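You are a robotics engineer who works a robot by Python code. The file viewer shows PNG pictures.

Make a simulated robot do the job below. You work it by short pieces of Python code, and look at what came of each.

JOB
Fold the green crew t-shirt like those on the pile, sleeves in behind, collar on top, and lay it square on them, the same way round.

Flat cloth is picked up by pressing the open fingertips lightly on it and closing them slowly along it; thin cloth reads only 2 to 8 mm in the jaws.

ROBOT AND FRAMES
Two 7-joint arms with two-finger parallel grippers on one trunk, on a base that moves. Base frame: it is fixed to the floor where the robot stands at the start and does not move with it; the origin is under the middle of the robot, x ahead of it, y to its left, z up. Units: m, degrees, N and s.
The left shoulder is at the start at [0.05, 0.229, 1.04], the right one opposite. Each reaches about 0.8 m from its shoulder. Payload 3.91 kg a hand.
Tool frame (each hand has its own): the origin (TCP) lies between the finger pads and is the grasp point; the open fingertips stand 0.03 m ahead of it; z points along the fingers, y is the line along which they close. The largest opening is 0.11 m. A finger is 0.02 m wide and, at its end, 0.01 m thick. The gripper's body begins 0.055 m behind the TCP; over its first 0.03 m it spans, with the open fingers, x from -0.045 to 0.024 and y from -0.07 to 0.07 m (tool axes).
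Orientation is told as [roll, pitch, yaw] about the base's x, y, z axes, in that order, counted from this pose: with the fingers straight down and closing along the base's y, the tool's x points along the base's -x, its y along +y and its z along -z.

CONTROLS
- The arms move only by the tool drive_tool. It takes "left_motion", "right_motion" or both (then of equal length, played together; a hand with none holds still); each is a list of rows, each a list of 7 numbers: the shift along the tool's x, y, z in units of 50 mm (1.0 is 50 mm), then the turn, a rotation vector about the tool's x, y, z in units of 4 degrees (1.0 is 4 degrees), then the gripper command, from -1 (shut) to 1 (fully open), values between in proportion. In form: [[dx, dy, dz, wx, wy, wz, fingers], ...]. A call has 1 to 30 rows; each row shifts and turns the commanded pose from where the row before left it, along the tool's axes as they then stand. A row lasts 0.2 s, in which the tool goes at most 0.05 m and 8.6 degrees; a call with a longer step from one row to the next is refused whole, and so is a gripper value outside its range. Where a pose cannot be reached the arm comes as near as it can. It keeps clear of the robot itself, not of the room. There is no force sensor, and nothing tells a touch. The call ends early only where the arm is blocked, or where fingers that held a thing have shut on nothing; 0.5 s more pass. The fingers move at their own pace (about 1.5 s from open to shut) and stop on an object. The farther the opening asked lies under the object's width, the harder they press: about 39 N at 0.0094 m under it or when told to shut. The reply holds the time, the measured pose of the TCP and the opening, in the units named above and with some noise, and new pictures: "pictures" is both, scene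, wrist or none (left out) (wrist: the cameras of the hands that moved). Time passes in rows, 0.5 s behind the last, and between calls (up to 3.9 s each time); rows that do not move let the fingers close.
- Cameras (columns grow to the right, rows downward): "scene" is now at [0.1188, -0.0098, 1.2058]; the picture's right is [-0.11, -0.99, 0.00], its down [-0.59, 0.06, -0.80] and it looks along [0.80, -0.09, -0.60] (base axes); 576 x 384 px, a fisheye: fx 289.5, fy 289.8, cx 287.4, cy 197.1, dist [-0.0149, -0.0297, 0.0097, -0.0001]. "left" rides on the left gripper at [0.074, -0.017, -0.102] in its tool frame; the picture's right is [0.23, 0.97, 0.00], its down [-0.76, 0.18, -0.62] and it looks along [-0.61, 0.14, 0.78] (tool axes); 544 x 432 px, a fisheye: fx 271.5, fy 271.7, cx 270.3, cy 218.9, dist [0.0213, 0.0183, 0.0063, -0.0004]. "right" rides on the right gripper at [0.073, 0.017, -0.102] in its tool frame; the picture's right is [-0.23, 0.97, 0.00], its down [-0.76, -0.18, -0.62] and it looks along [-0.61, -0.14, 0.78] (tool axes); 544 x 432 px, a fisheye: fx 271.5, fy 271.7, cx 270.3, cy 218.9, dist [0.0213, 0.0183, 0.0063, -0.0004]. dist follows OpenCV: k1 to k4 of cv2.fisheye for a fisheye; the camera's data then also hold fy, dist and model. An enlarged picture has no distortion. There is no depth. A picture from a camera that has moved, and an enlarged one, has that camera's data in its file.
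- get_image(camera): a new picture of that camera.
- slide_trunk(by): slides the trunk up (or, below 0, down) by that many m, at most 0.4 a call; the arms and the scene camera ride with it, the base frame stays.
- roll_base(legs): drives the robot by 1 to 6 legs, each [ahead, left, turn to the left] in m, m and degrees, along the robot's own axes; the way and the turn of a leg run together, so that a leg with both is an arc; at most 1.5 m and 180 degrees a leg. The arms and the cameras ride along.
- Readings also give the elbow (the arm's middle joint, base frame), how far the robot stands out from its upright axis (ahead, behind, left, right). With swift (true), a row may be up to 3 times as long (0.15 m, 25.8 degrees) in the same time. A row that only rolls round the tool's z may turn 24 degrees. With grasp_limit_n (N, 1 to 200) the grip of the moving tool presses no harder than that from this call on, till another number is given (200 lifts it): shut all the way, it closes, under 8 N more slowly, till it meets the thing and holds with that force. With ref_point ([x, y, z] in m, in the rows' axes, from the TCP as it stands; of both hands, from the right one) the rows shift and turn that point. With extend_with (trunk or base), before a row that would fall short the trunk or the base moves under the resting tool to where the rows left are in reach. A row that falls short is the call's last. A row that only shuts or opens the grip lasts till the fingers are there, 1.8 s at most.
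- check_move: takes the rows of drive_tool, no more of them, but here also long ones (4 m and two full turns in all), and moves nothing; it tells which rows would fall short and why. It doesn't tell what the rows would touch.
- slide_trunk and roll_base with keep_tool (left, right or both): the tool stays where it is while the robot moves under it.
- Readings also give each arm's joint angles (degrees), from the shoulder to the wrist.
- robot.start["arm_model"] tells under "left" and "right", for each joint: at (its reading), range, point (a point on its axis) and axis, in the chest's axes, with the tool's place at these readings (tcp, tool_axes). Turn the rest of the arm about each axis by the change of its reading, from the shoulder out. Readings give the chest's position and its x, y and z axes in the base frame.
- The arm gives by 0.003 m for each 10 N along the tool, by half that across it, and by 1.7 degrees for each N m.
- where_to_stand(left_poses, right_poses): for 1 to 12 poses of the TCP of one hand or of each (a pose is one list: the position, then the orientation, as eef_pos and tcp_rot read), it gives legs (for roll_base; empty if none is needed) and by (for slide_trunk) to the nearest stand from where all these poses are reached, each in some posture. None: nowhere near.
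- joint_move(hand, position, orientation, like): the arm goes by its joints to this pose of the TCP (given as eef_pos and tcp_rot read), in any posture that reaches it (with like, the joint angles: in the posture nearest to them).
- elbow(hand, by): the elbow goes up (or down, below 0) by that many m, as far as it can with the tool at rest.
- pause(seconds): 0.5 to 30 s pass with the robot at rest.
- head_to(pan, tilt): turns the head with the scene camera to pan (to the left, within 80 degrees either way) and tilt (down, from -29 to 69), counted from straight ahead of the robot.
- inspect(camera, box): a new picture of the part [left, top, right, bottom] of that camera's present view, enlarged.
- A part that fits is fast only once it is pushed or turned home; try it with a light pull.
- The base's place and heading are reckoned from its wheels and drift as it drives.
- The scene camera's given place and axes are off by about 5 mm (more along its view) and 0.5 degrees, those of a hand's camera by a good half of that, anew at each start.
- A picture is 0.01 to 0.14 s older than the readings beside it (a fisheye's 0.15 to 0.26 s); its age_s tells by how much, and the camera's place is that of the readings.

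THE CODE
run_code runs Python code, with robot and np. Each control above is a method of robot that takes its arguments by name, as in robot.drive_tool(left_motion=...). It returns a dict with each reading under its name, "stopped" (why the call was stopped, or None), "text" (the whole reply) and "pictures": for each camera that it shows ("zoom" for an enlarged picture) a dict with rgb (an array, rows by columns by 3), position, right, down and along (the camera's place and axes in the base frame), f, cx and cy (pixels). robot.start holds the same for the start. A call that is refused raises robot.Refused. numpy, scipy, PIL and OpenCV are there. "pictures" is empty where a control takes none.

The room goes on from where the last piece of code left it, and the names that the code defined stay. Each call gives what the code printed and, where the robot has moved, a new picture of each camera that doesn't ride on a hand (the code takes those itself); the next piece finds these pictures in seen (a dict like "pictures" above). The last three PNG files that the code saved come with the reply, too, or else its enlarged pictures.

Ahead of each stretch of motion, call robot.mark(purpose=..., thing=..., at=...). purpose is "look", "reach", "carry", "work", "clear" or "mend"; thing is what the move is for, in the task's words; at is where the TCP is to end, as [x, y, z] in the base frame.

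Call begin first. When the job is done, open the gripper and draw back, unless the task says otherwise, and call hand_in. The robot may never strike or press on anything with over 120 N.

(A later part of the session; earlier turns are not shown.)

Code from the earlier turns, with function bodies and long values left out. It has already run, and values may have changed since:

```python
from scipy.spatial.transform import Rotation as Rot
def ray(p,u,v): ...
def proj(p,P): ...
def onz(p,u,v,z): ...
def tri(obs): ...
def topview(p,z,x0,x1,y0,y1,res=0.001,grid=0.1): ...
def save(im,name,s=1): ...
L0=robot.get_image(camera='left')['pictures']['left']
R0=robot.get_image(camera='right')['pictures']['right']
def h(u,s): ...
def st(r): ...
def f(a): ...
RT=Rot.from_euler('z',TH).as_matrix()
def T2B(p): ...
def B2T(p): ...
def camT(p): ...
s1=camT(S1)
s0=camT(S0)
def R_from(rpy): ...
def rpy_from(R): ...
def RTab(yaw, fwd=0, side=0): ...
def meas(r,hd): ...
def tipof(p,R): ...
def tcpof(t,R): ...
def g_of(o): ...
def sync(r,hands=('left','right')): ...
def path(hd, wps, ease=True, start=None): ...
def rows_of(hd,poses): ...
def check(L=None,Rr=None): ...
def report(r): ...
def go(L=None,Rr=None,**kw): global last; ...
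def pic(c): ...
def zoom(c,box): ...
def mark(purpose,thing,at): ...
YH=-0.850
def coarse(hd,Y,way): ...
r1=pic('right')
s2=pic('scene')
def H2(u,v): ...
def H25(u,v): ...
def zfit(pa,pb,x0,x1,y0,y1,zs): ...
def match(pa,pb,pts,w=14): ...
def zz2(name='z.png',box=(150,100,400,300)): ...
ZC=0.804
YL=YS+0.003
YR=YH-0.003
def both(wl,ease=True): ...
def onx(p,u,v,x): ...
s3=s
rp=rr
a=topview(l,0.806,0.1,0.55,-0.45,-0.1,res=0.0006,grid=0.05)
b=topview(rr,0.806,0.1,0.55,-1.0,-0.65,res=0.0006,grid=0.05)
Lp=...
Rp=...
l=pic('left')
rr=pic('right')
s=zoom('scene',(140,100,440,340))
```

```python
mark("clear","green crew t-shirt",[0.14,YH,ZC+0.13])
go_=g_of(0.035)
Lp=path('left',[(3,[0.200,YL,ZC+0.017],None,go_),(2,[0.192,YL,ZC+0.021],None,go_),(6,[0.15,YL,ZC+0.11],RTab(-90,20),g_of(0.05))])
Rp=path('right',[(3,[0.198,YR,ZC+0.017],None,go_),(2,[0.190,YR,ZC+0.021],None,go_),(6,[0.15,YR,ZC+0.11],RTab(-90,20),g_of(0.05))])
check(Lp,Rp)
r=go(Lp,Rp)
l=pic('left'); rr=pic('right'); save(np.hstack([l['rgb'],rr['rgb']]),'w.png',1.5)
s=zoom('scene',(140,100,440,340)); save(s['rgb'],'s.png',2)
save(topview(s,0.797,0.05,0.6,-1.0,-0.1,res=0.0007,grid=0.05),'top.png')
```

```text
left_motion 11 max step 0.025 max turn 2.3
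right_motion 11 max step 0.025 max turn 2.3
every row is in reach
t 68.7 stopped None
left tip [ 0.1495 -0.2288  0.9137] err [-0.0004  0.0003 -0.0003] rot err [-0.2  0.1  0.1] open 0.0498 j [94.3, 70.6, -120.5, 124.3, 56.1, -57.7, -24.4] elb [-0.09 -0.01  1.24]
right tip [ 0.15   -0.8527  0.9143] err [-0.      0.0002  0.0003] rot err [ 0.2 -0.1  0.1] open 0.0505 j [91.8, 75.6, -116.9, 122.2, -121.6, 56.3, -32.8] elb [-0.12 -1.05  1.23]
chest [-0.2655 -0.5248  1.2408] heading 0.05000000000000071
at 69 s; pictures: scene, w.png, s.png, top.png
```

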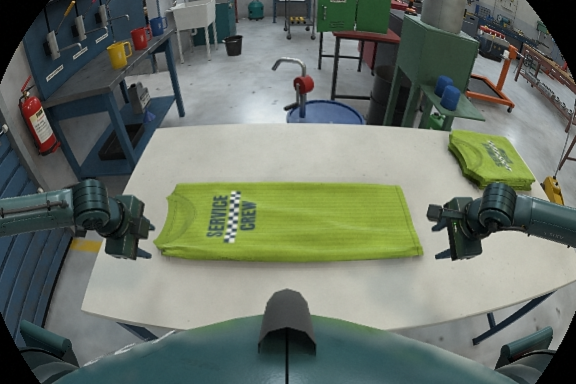

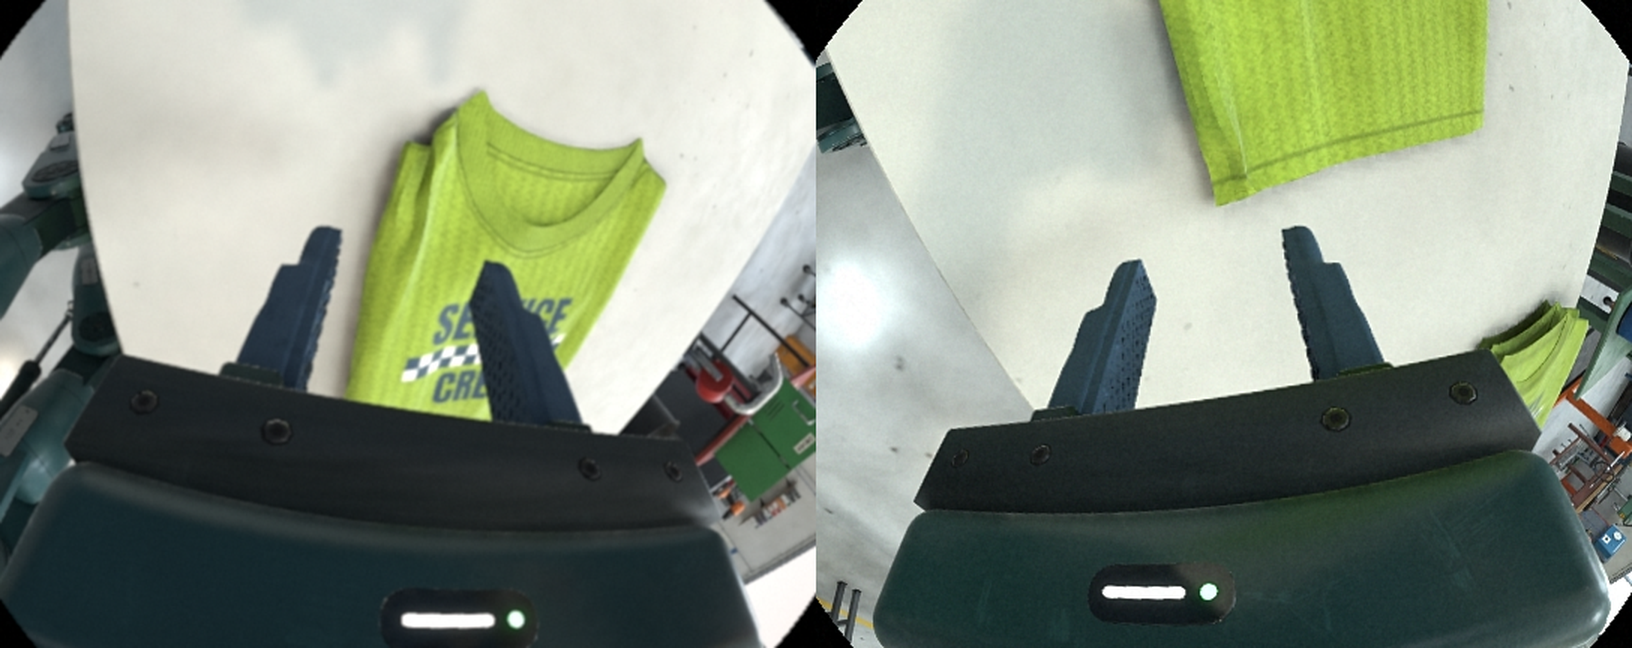

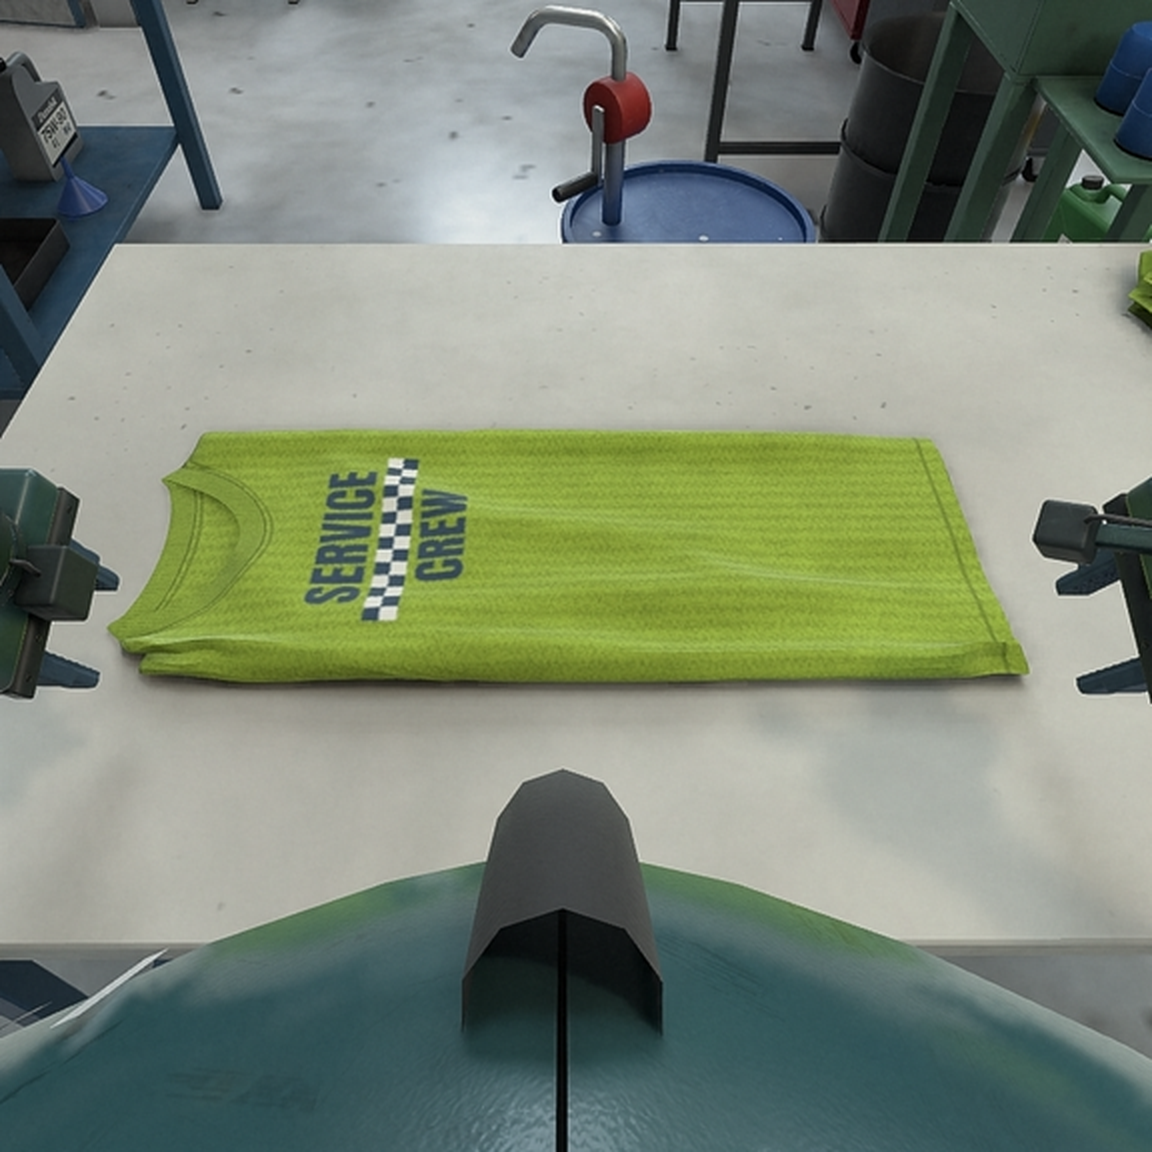

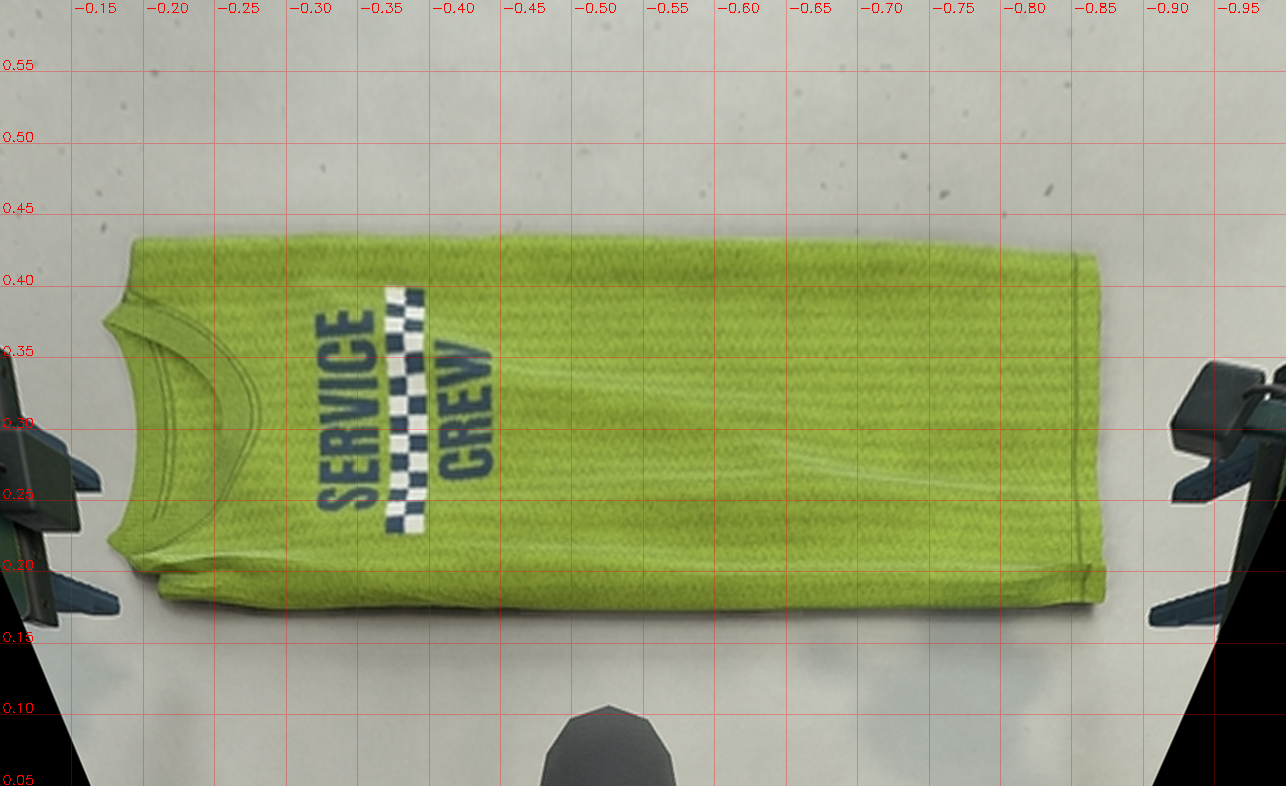

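```python
STRIP=s
mark("look","the pile",[0.15,YR,ZC+0.14])
r=robot.head_to(pan=-62,tilt=40)
s4=camT(r['pictures']['scene']); save(s4['rgb'],'s.png',2.5)
save(topview(s4,0.0,-1.2,1.8,-3.2,-0.6,res=0.0028,grid=0.2),'floor.png')
uv=proj(s4,[0.56,-1.31,0.83]); print(uv)
zp=zoom('scene',(uv[0]-60,uv[1]-55,uv[0]+60,uv[1]+55)); save(zp['rgb'],'zp.png',2)
```

```text
[203.2360767  149.47931443]
at 70 s; pictures: scene, s.png, floor.png, zp.png
```

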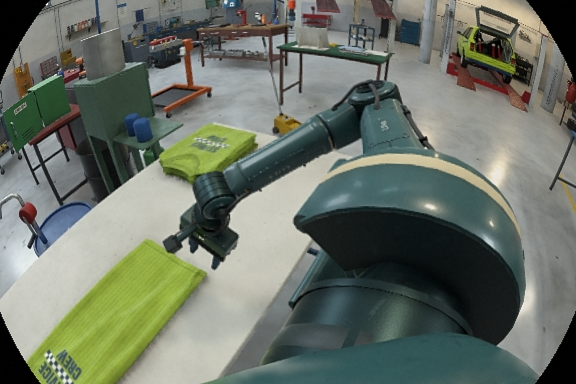

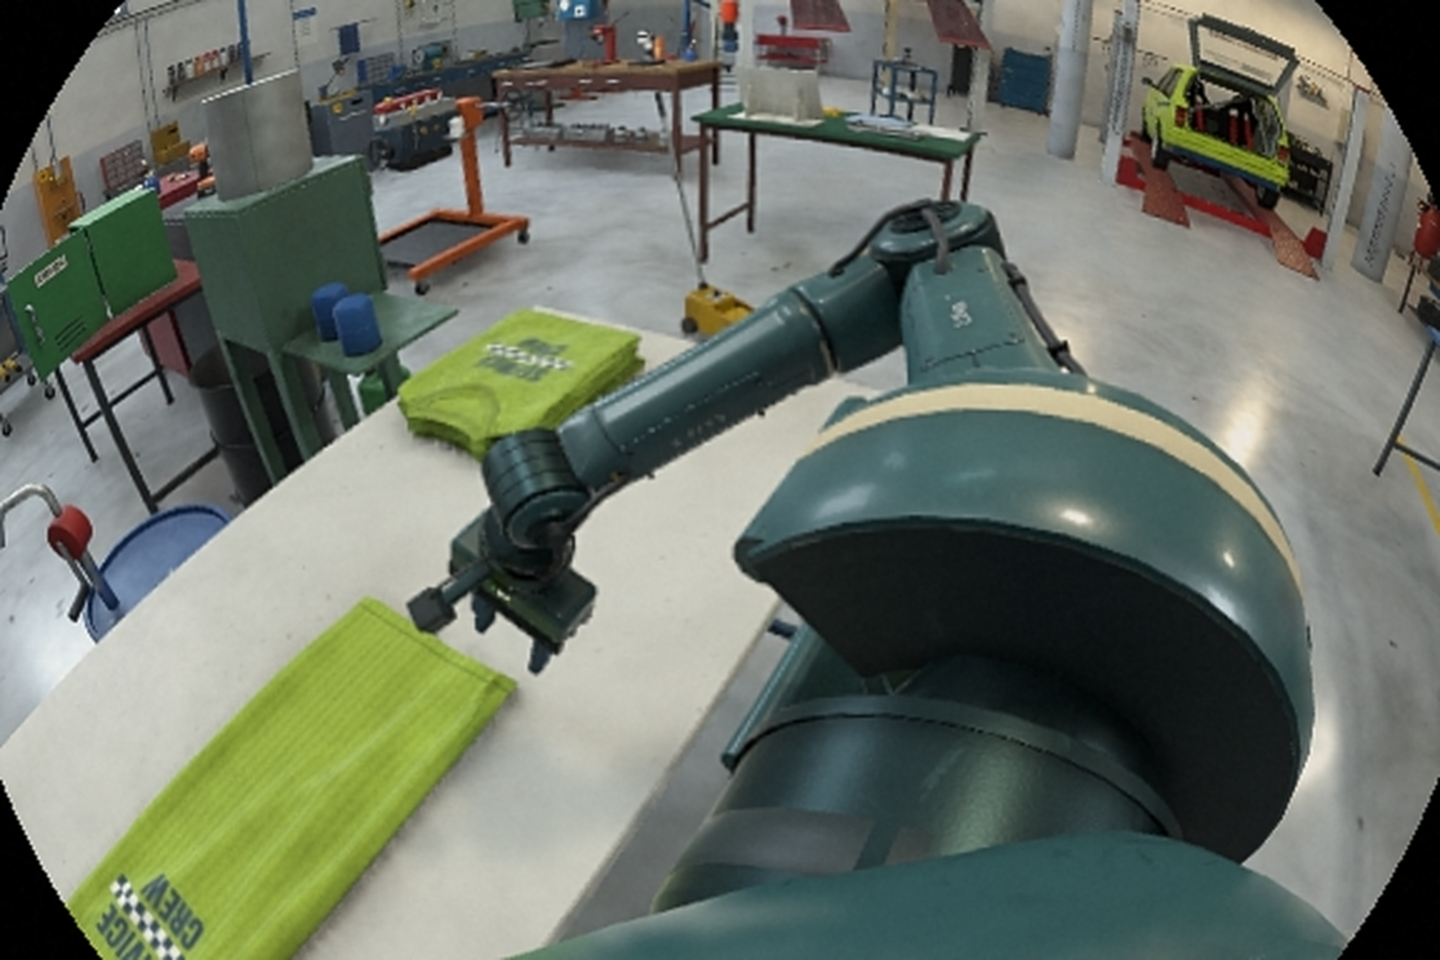

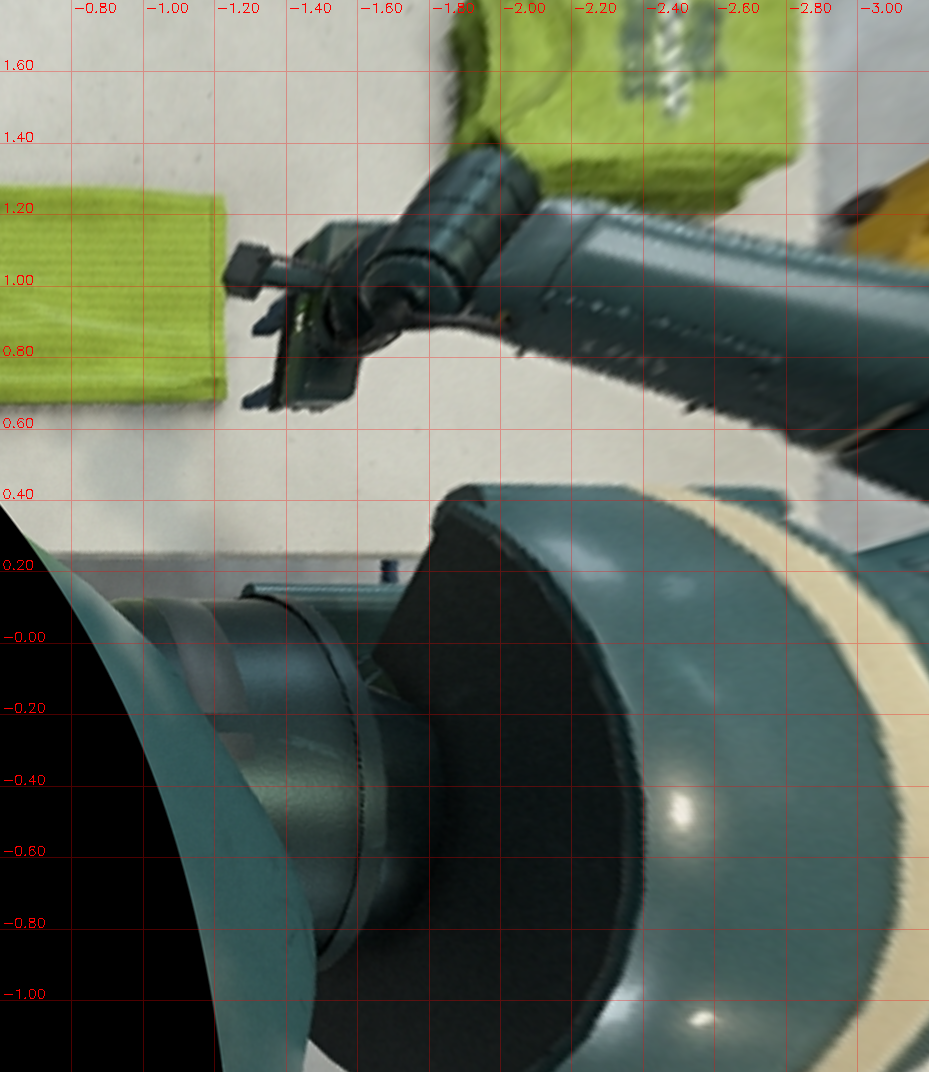

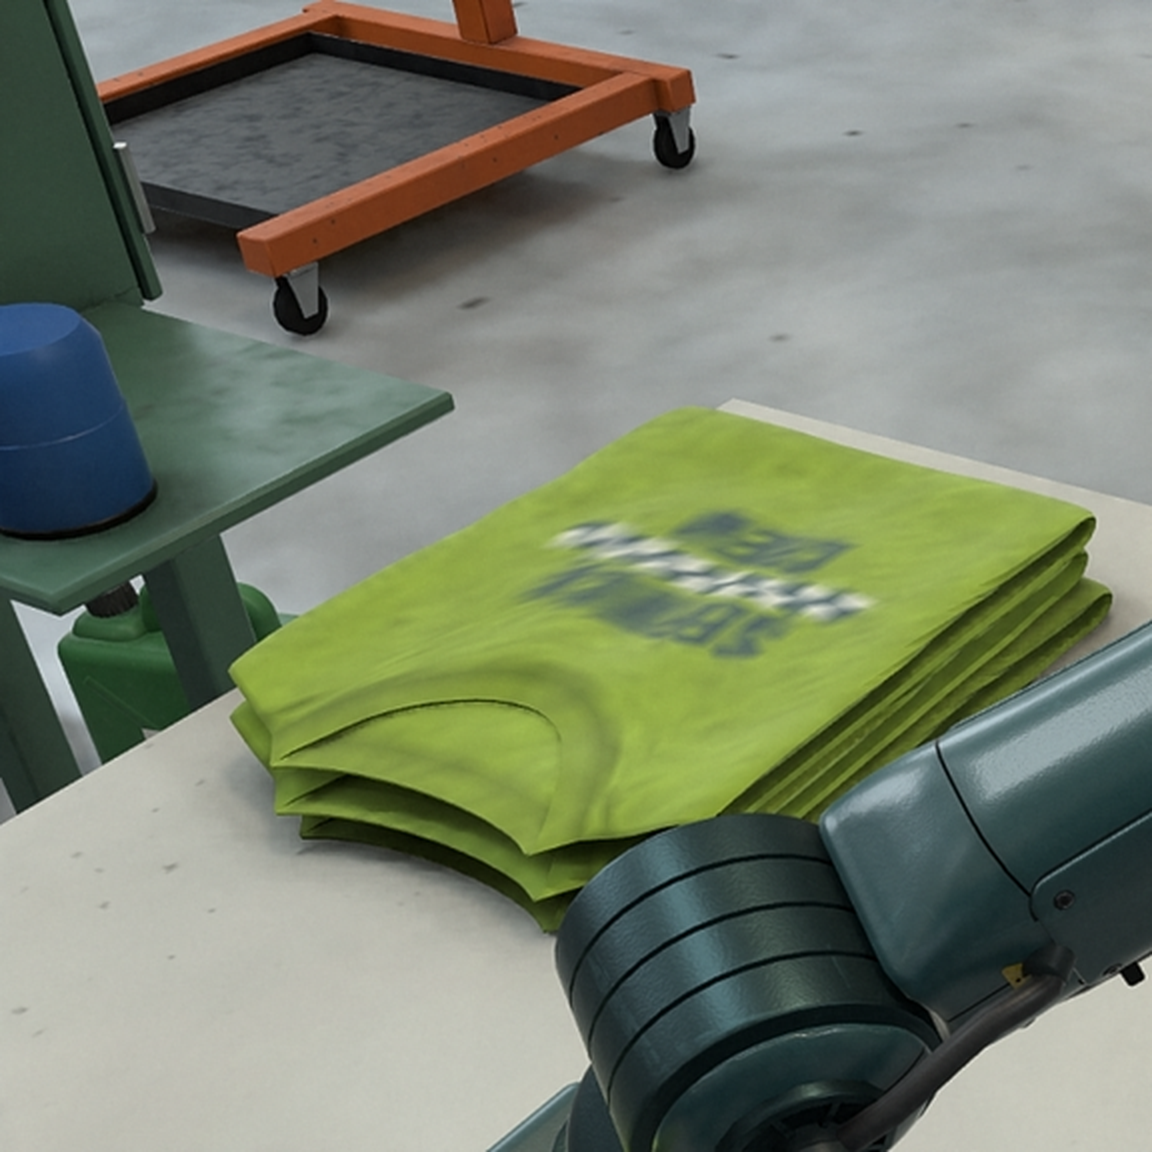

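```python
print('shelf corner',tri([(s0,*H25(1061,221)),(s1,*H25(1138,402)),(s4,*H25(457,312))]))
print('shelf corner2',tri([(s2,*H25(1118,289)),(s4,*H25(357,373))]))
for nm,p,uv in [('jack rear wheel',s1,(1301,540)),('jack front',s1,(1380,638)),('jack rear s4',s4,(688,333)),('jack s3',s3,(1425,588)),('green table leg',s4,(704,262)),('right leg',s4,(1377,475))]:
    print(nm,f(onz(p,*H25(*uv),0)))
a=topview(s0,0.0,-1.2,1.8,-3.4,-0.6,res=0.004,grid=0.2); b=topview(camT(R0),0.0,-1.2,1.8,-3.4,-0.6,res=0.004,grid=0.2)
save(np.hstack([a,b]),'floor.png')
a=topview(r1,0.0,-1.2,1.8,-3.4,-0.6,res=0.004,grid=0.2); b=topview(rp,0.0,-1.2,1.8,-3.4,-0.6,res=0.004,grid=0.2)
save(np.hstack([a,b]),'floor2.png')
save(topview(zp,0.835,0.3,0.85,-1.65,-1.05,res=0.0006,grid=0.05),'pile.png')
```

```text
shelf corner (array([ 0.80954699, -1.43200937,  0.84145815]), [array([0.6, 0.4]), array([-0.1, -0.5]), array([-0.5,  0.2])])
shelf corner2 (array([ 0.61688308, -1.07247844,  0.94726827]), [array([ 0.1, -1.2]), array([0.5, 1. ])])
jack rear wheel [ 1.1764 -2.9716  0.    ]
jack front [ 0.6142 -2.9864  0.    ]
jack rear s4 [ 1.1888 -2.9449  0.    ]
jack s3 [ 0.6256 -3.0584  0.    ]
green table leg [ 1.5222 -3.689   0.    ]
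right leg [-2.099  -3.6493  0.    ]
at 70 s; pictures: floor.png, floor2.png, pile.png
```

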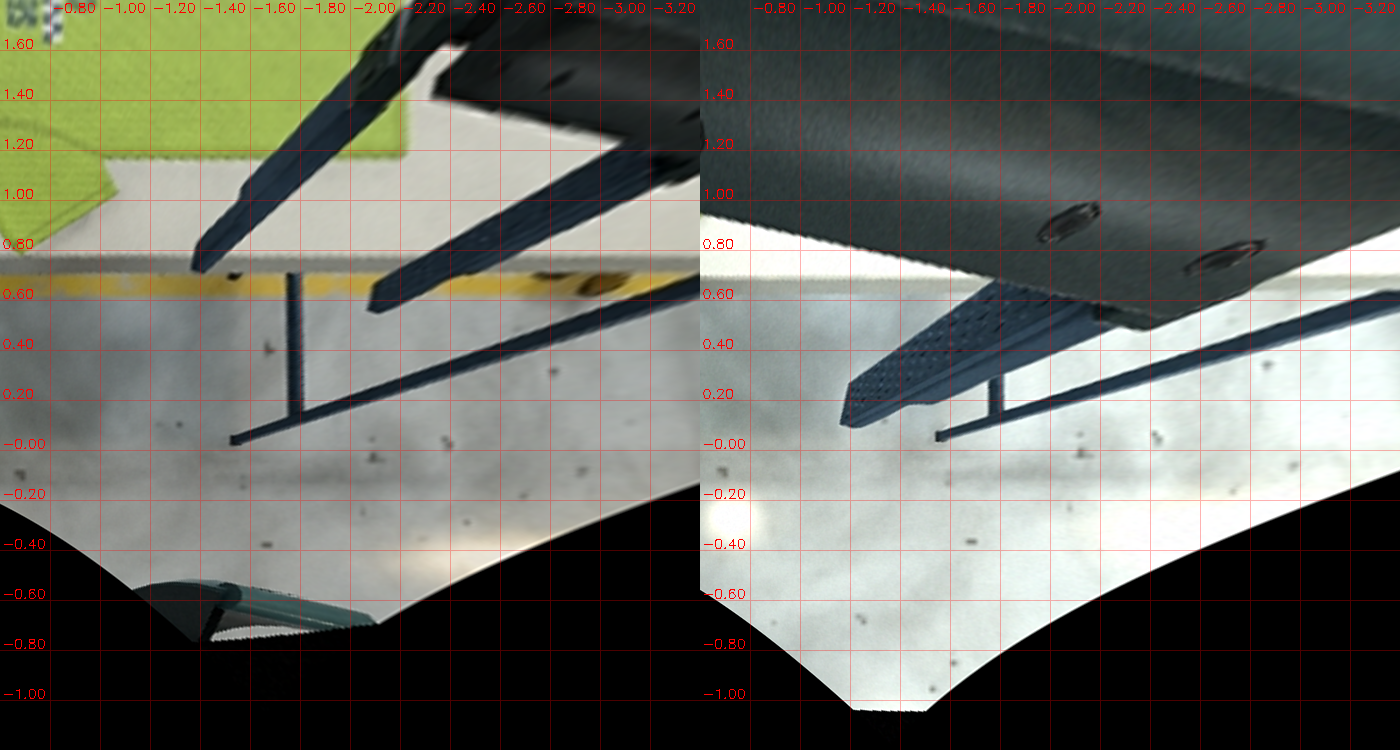

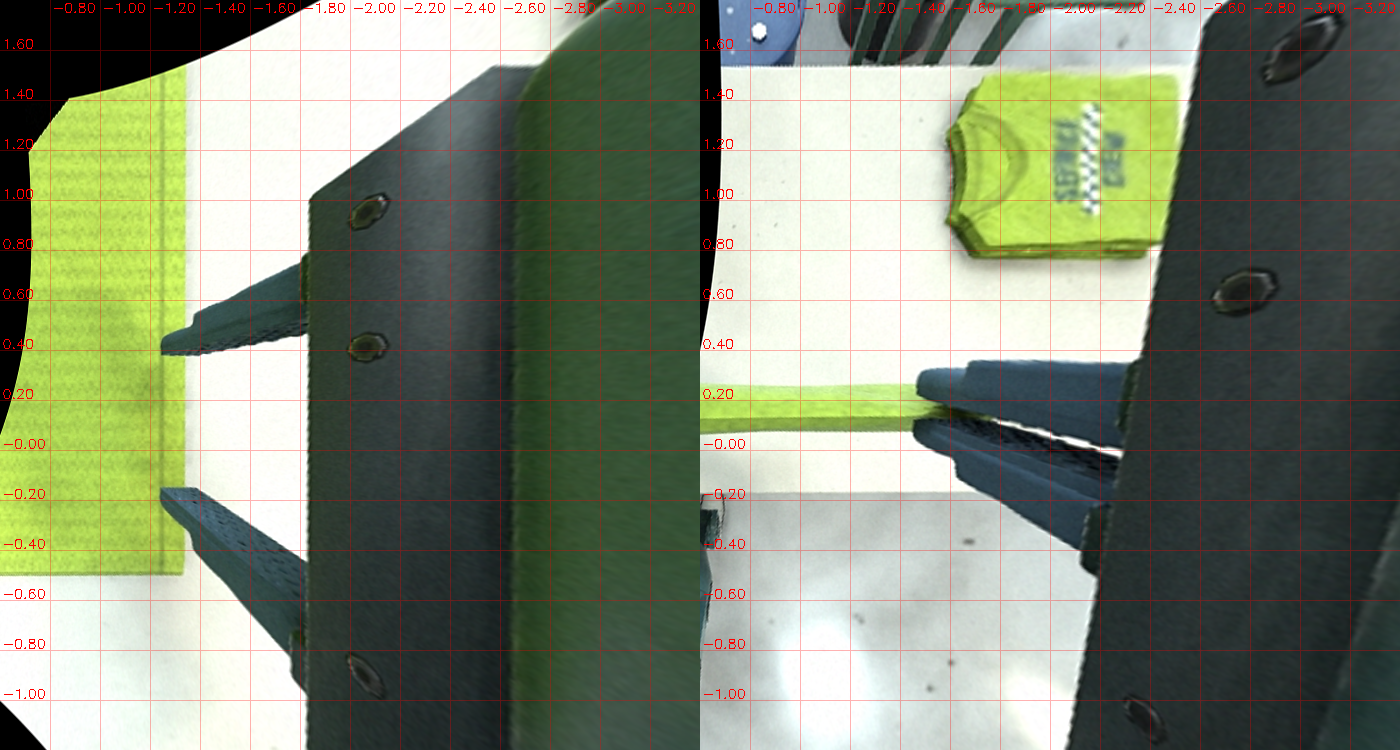

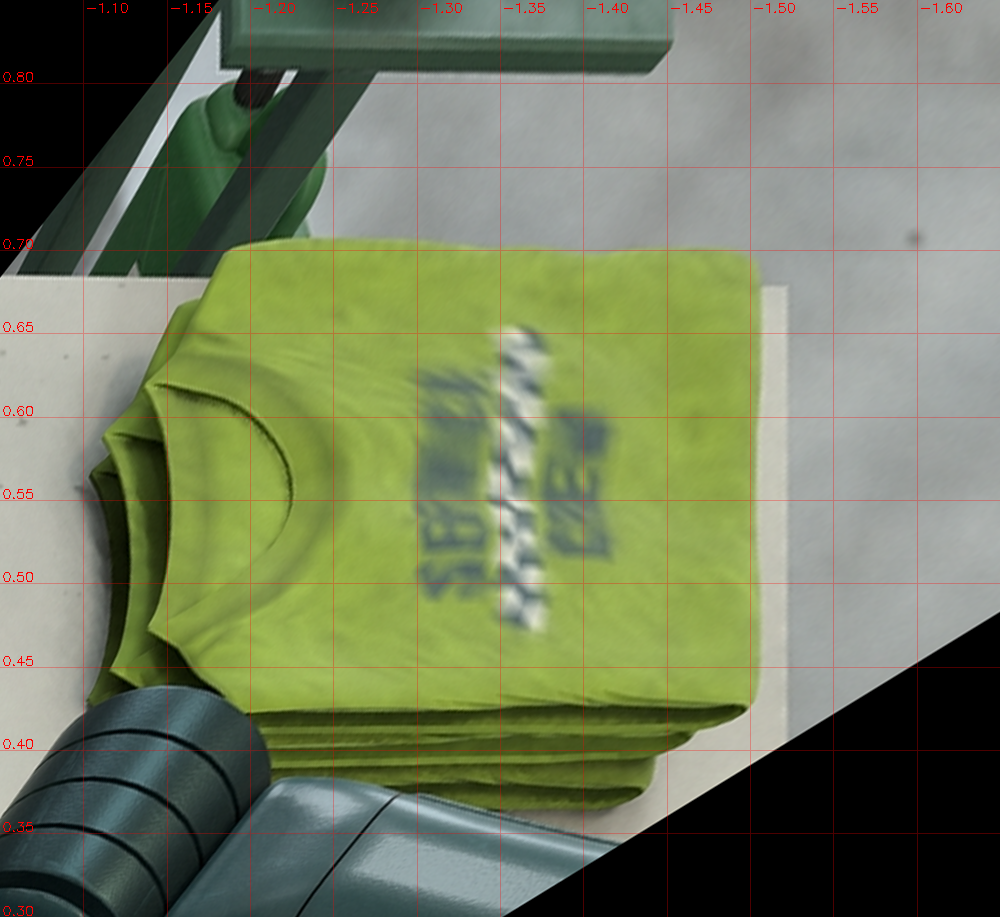

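```python
def handcam(hd,tip,R):
    src=L0 if hd=='left' else R0
    p0=np.array(robot.start[hd+'_eef_pos']); Rs=R_from(robot.start[hd+'_tcp_rot'])
    q=dict(src); q['position']=tcpof(tip,R)+R@Rs.T@(np.array(src['position'])-p0)
    for k in('right','down','along'): q[k]=R@Rs.T@np.array(src[k])
    return q
lt=handcam('left',[0.1443,-0.2293,1.3141],RTab(-90,10)); rt=rp
def ony(p,u,v,y):
    d=ray(p,u,v); o=np.array(p['position']); return o+d*(y-o[1])/d[1]
for nm,uv,y in [('pelvis front',(110,300),-0.5247),('left knee front',(222,125),-0.385),('right knee',(220,230),-0.665),('left hip',(100,150),-0.385),('left wheel',(238,97),-0.385),('chest',(75,380),-0.5247)]:
    print(nm,f(ony(lt,uv[0]/1.5,uv[1]/1.5,y)-[-0.2655,-0.5247,0]))
print('right knee tri',tri([(lt,220/1.5,232/1.5),(rt,(1022-816)/1.5,60/1.5)]))
print('machine corner',tri([(s2,*H25(1196,103)),(s4,*H25(362,157)),(s1,*H25(1108,205))]), tri([(s2,*H25(1003,37)),(s4,*H25(185,215)),(s1,*H25(918,168))]))
YM=-0.540
def posB(tip,R): return [float(x) for x in (*T2B(tcpof(tip,R)),*rpy_from(RT@R))]
print(robot.where_to_stand(left_poses=[posB([0.205,YM,ZC],RTab(0,5))],right_poses=[posB([0.405,YM,ZC],RTab(0,8))])['text'])
```

```text
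pelvis front [0.0884 0.     0.9701]
left knee front [0.1546 0.1397 0.4665]
right knee [ 0.1547 -0.1403  0.4619]
left hip [-0.0363  0.1397  0.6998]
left wheel [0.1101 0.1397 0.0497]
chest [0.1016 0.     1.1283]
right knee tri (array([-0.10970186, -0.66085542,  0.48270282]), [array([-0.8,  0.2]), array([ 0.9, -0.5])])
machine corner (array([ 1.17520204, -1.53487646,  1.12641816]), [array([0.4, 0.2]), array([-0.3, -0.2]), array([-0.1,  0.2])]) (array([ 1.6459079 , -1.25392177,  1.08406659]), [array([1.5, 0.6]), array([-0.7,  1.3]), array([-0.4, -1.2])])
legs: [[0.075, 0.0, 0.0], [0.0, 0.0, 15.0]]
by: -0.2
at 70 s; pictures: scene
```

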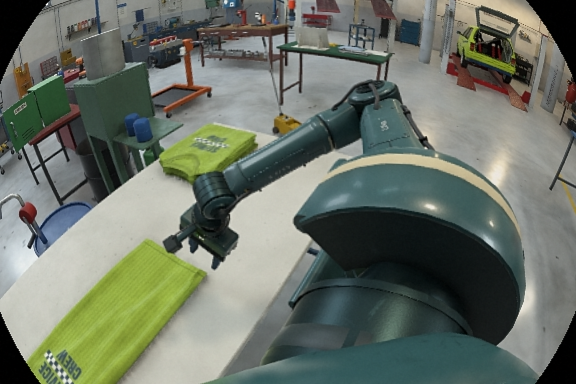

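```python
B0=np.array([-0.2655,-0.5247,0])
def seq(hd,xfar,tfar,tend,dz=0,yawp=0):
    sg=1 if hd=='left' else -1
    c=np.array([0.485,-0.065]); out=[]
    def add(x,y,z,R): out.append([tcpof(B0+[x,y,ZC+z+dz],R),R,1.0])
    x0=c[0]-sg*0.10
    add(x0,c[1],0.08,RTab(yawp,6)); add(x0,c[1],0.0,RTab(yawp,6)); add(x0,c[1],0.2,RTab(yawp,6)); add(x0-0.02,c[1],0.38,RTab(yawp,6))
    for a in (30,60,90):
        k=a/90; cc=(c-[0.02,0])*(1-k)+np.array([0.47,0])*k
        o=Rot.from_euler('z',-a,degrees=True).apply([-sg*0.10,0,0])
        add(cc[0]+o[0],cc[1]+o[1],0.38+0.05*k,RTab(yawp-a,6+10*k))
    add(xfar+0.02,sg*0.1,0.42,RTab(yawp-90,tfar))
    add(xfar,sg*0.1,0.38,RTab(yawp-90,tfar))
    add(xfar-0.16,sg*0.1,0.24,RTab(yawp-90,(tfar+tend)/2))
    add(xfar-0.27,sg*0.1,0.12,RTab(yawp-90,tend))
    add(xfar-0.33,sg*0.1,0.07,RTab(yawp-90,tend))
    add(xfar-0.36,sg*0.1,0.07,RTab(yawp-90,tend))
    add(xfar-0.38,sg*0.1,0.15,RTab(yawp-90,tend-10))
    return out
for a in [(0.70,30,30),(0.70,30,20),(0.73,35,30),(0.75,42,35),(0.66,20,20)]:
    print(a); check(seq('left',*a),seq('right',*a))
```

```text
(0.7, 30, 30)
left_motion 14 max step 0.363 max turn 90.9
right_motion 14 max step 0.318 max turn 90.9
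every row is in reach
(0.7, 30, 20)
left_motion 14 max step 0.363 max turn 90.9
right_motion 14 max step 0.318 max turn 90.9
every row is in reach
(0.73, 35, 30)
left_motion 14 max step 0.363 max turn 90.9
right_motion 14 max step 0.318 max turn 90.9
every row is in reach
(0.75, 42, 35)
left_motion 14 max step 0.363 max turn 90.9
right_motion 14 max step 0.318 max turn 90.9
every row is in reach
(0.66, 20, 20)
left_motion 14 max step 0.363 max turn 90.9
right_motion 14 max step 0.318 max turn 90.9
every row is in reach
at 70 s; pictures: scene
```

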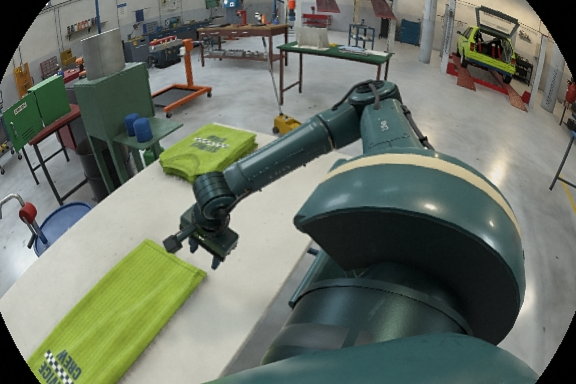

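```python
mark("reach","green crew t-shirt",[0.405,YM,ZC+0.03])
robot.head_to(pan=0,tilt=50)
r=robot.roll_base(legs=[[0.085,0.05,0]])
sync(r); report(r)
s5=pic('scene')
save(topview(s5,0.797,0.05,0.6,-1.0,-0.1,res=0.0007,grid=0.05),'top.png')
XN,XFAR=0.205,0.405
R6=RTab(0,6)
Lp=path('left',[(14,[XN,YM,ZC+0.055],R6,g_of(0.07))])
Rp=path('right',[(14,[XFAR,YM,ZC+0.055],R6,g_of(0.07))])
check(Lp,Rp)
```

```text
t 73.6 stopped None
left tip [ 0.2364 -0.1802  0.9137] err [0. 0. 0.] rot err [0. 0. 0.] open 0.0498 j [94.4, 70.7, -120.5, 124.4, 56.1, -57.7, -24.4] elb [-0.01  0.04  1.24]
right tip [ 0.2357 -0.8043  0.9141] err [0. 0. 0.] rot err [0. 0. 0.] open 0.0505 j [91.8, 75.6, -116.9, 122.2, -121.6, 56.3, -32.8] elb [-0.04 -1.    1.23]
chest [-0.1788 -0.475   1.2407] heading -0.4499999999999993
left_motion 14 max step 0.026 max turn 6.5
right_motion 14 max step 0.023 max turn 6.5
every row is in reach
at 74 s; pictures: scene, top.png
```

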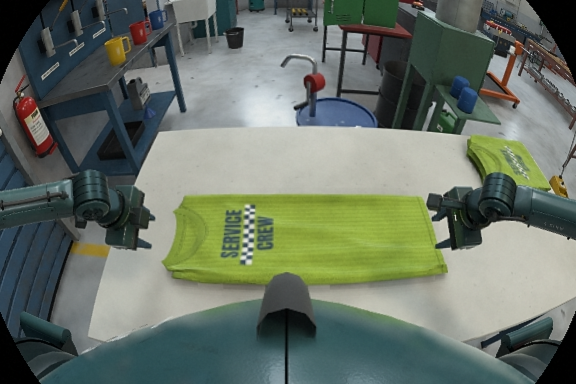

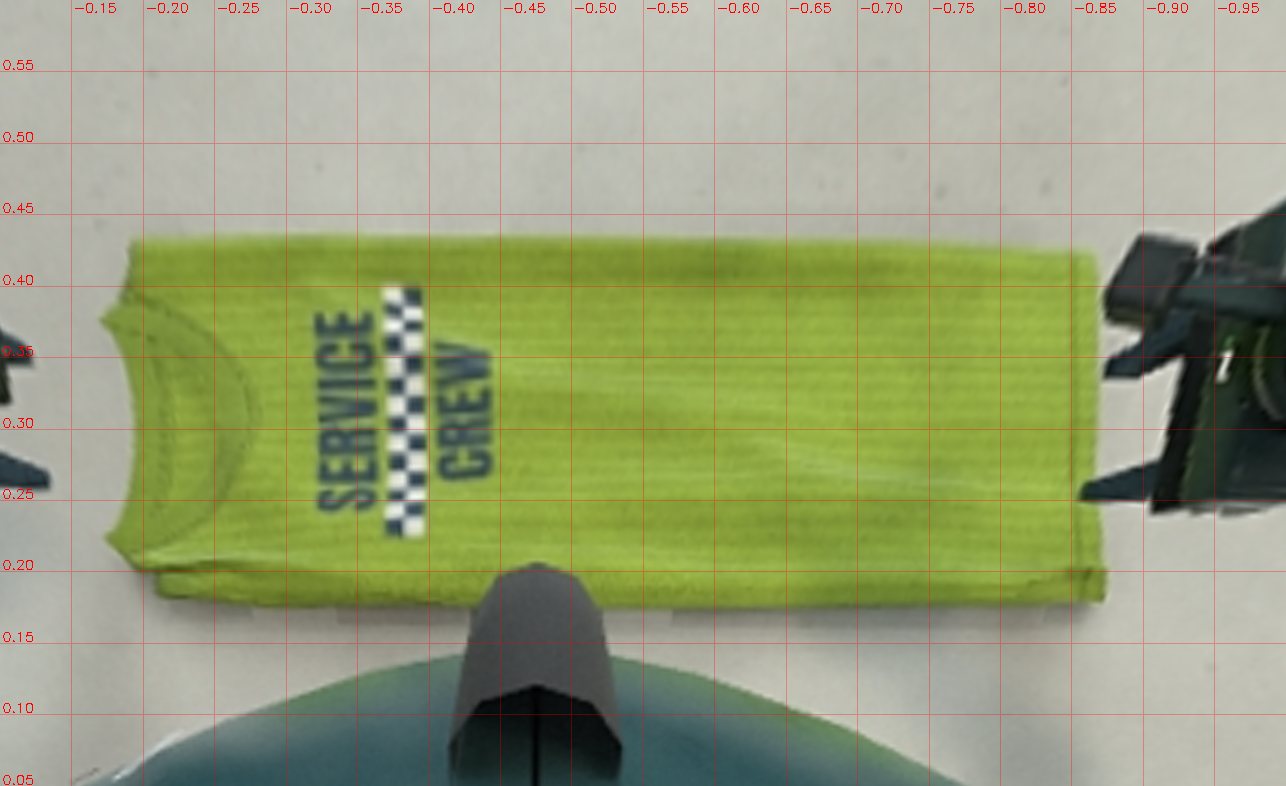

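```python
r=go(Lp,Rp)
l=pic('left'); rr=pic('right'); save(np.hstack([l['rgb'],rr['rgb']]),'w.png',1.5)
a=topview(l,0.812,0.1,0.5,-0.9,-0.15,res=0.0007,grid=0.05); b=topview(rr,0.812,0.1,0.5,-0.9,-0.15,res=0.0007,grid=0.05)
save(np.vstack([b,a]),'t.png')
```

```text
t 76.8 stopped None
left tip [ 0.2048 -0.5398  0.8596] err [-0.0001  0.0003  0.0006] rot err [-0.1  0.1  0.2] open 0.0688 j [68.5, 4.6, -96.6, 90.9, 62.4, -82.4, 90.4] elb [ 0.16 -0.24  1.13]
right tip [ 0.4049 -0.5396  0.8589] err [-0.0001  0.0004 -0.0001] rot err [ 0.  -0.   0.2] open 0.0703 j [81.7, 7.3, -110.6, 53.5, -88.4, 63.7, -132.1] elb [ 0.17 -0.73  1.19]
chest [-0.1792 -0.4751  1.2405] heading -0.4499999999999993
at 77 s; pictures: scene, w.png, t.png
```

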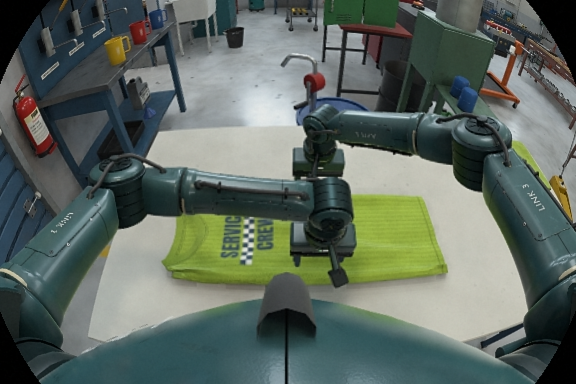

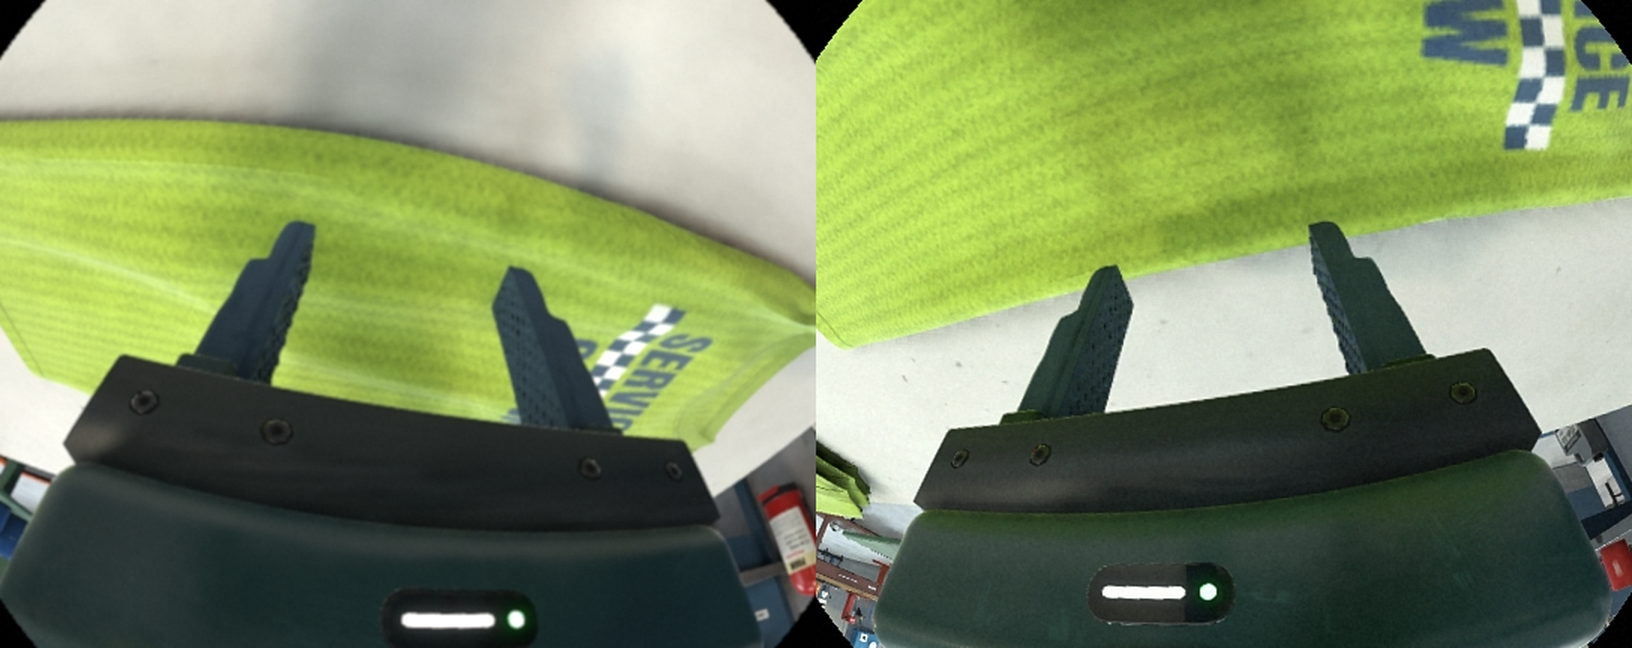

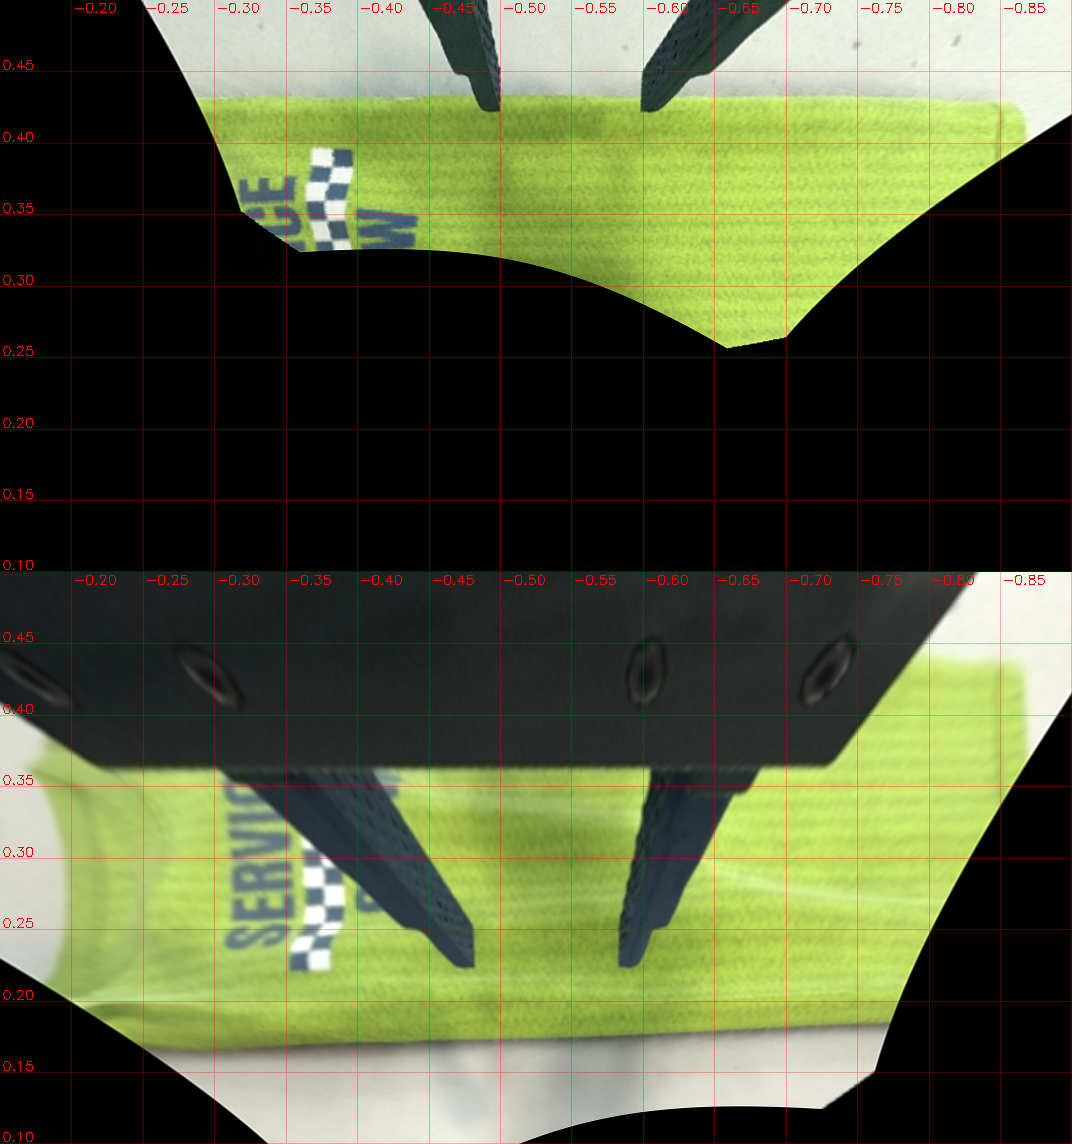

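```python
Lp=path('left',[(3,[XN,YM,ZC+0.014],R6,None),(2,[XN,YM,0.8045],R6,None)])
Rp=path('right',[(3,[XFAR-0.002,YM,ZC+0.014],R6,None),(2,[XFAR-0.002,YM,0.8045],R6,None)])
r=go(Lp,Rp)
_=zz2(box=(100,50,450,330))
```

```text
t 78.1 stopped None
left tip [ 0.2048 -0.5399  0.8066] err [-0.0002  0.0002  0.0021] rot err [-0.1  0.  -0.1] open 0.0688 j [63.3, 3.3, -99.6, 84.5, 57.8, -77.1, 88.1] elb [ 0.15 -0.25  1.1 ]
right tip [ 0.4031 -0.5403  0.8084] err [ 0.     -0.0003  0.0039] rot err [ 0.1 -0.2  0.1] open 0.0703 j [75.5, 4.1, -111.3, 45.6, -89.7, 59.5, -135.0] elb [ 0.17 -0.71  1.16]
chest [-0.1803 -0.475   1.2409] heading -0.4499999999999993
at 79 s; pictures: scene, z.png
```

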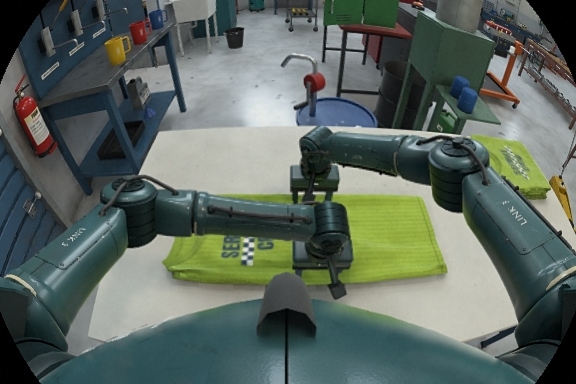

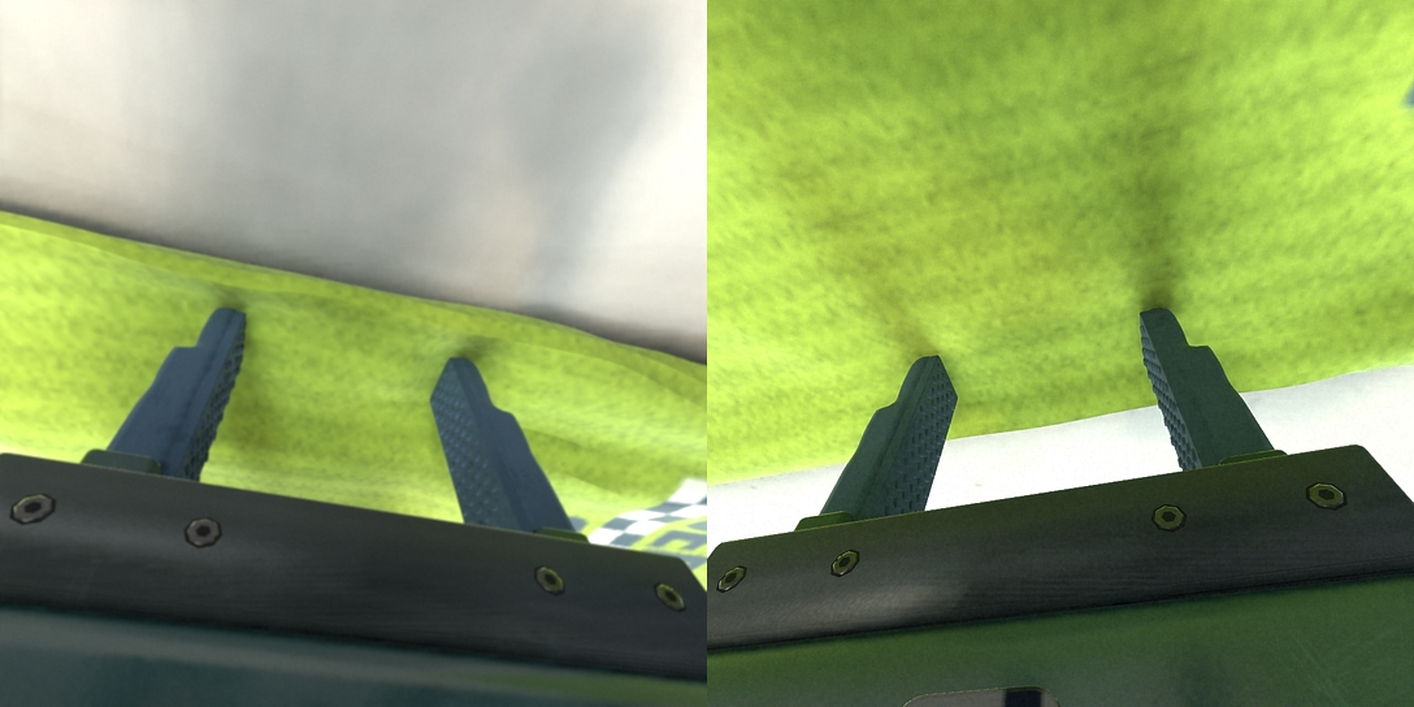

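```python
Lp=path('left',[(7,[XN,YM,0.8045],R6,-1)],ease=False)
Rp=path('right',[(1,[XFAR-0.002,YM,0.8058],R6,g_of(0.06)),(6,None,R6,-1)],ease=False)
r=go(Lp,Rp)
_=zz2(box=(100,50,450,330))
s=zoom('scene',(150,140,460,310)); save(s['rgb'],'s.png',2)
```

```text
t 86.7 stopped None
left tip [ 0.2045 -0.5403  0.8075] err [-0.0006 -0.0003  0.003 ] rot err [-0.  -0.2 -0. ] open 0.008 j [63.3, 3.2, -99.5, 84.7, 57.6, -77.4, 88.3] elb [ 0.15 -0.25  1.1 ]
right tip [ 0.4031 -0.54    0.8091] err [-0.0001  0.      0.0033] rot err [ 0.  -0.4  0.1] open 0.0065 j [75.7, 4.2, -111.4, 46.1, -89.9, 59.5, -134.7] elb [ 0.17 -0.71  1.16]
chest [-0.1802 -0.4752  1.2406] heading -0.4499999999999993
at 87 s; pictures: scene, z.png, s.png
```

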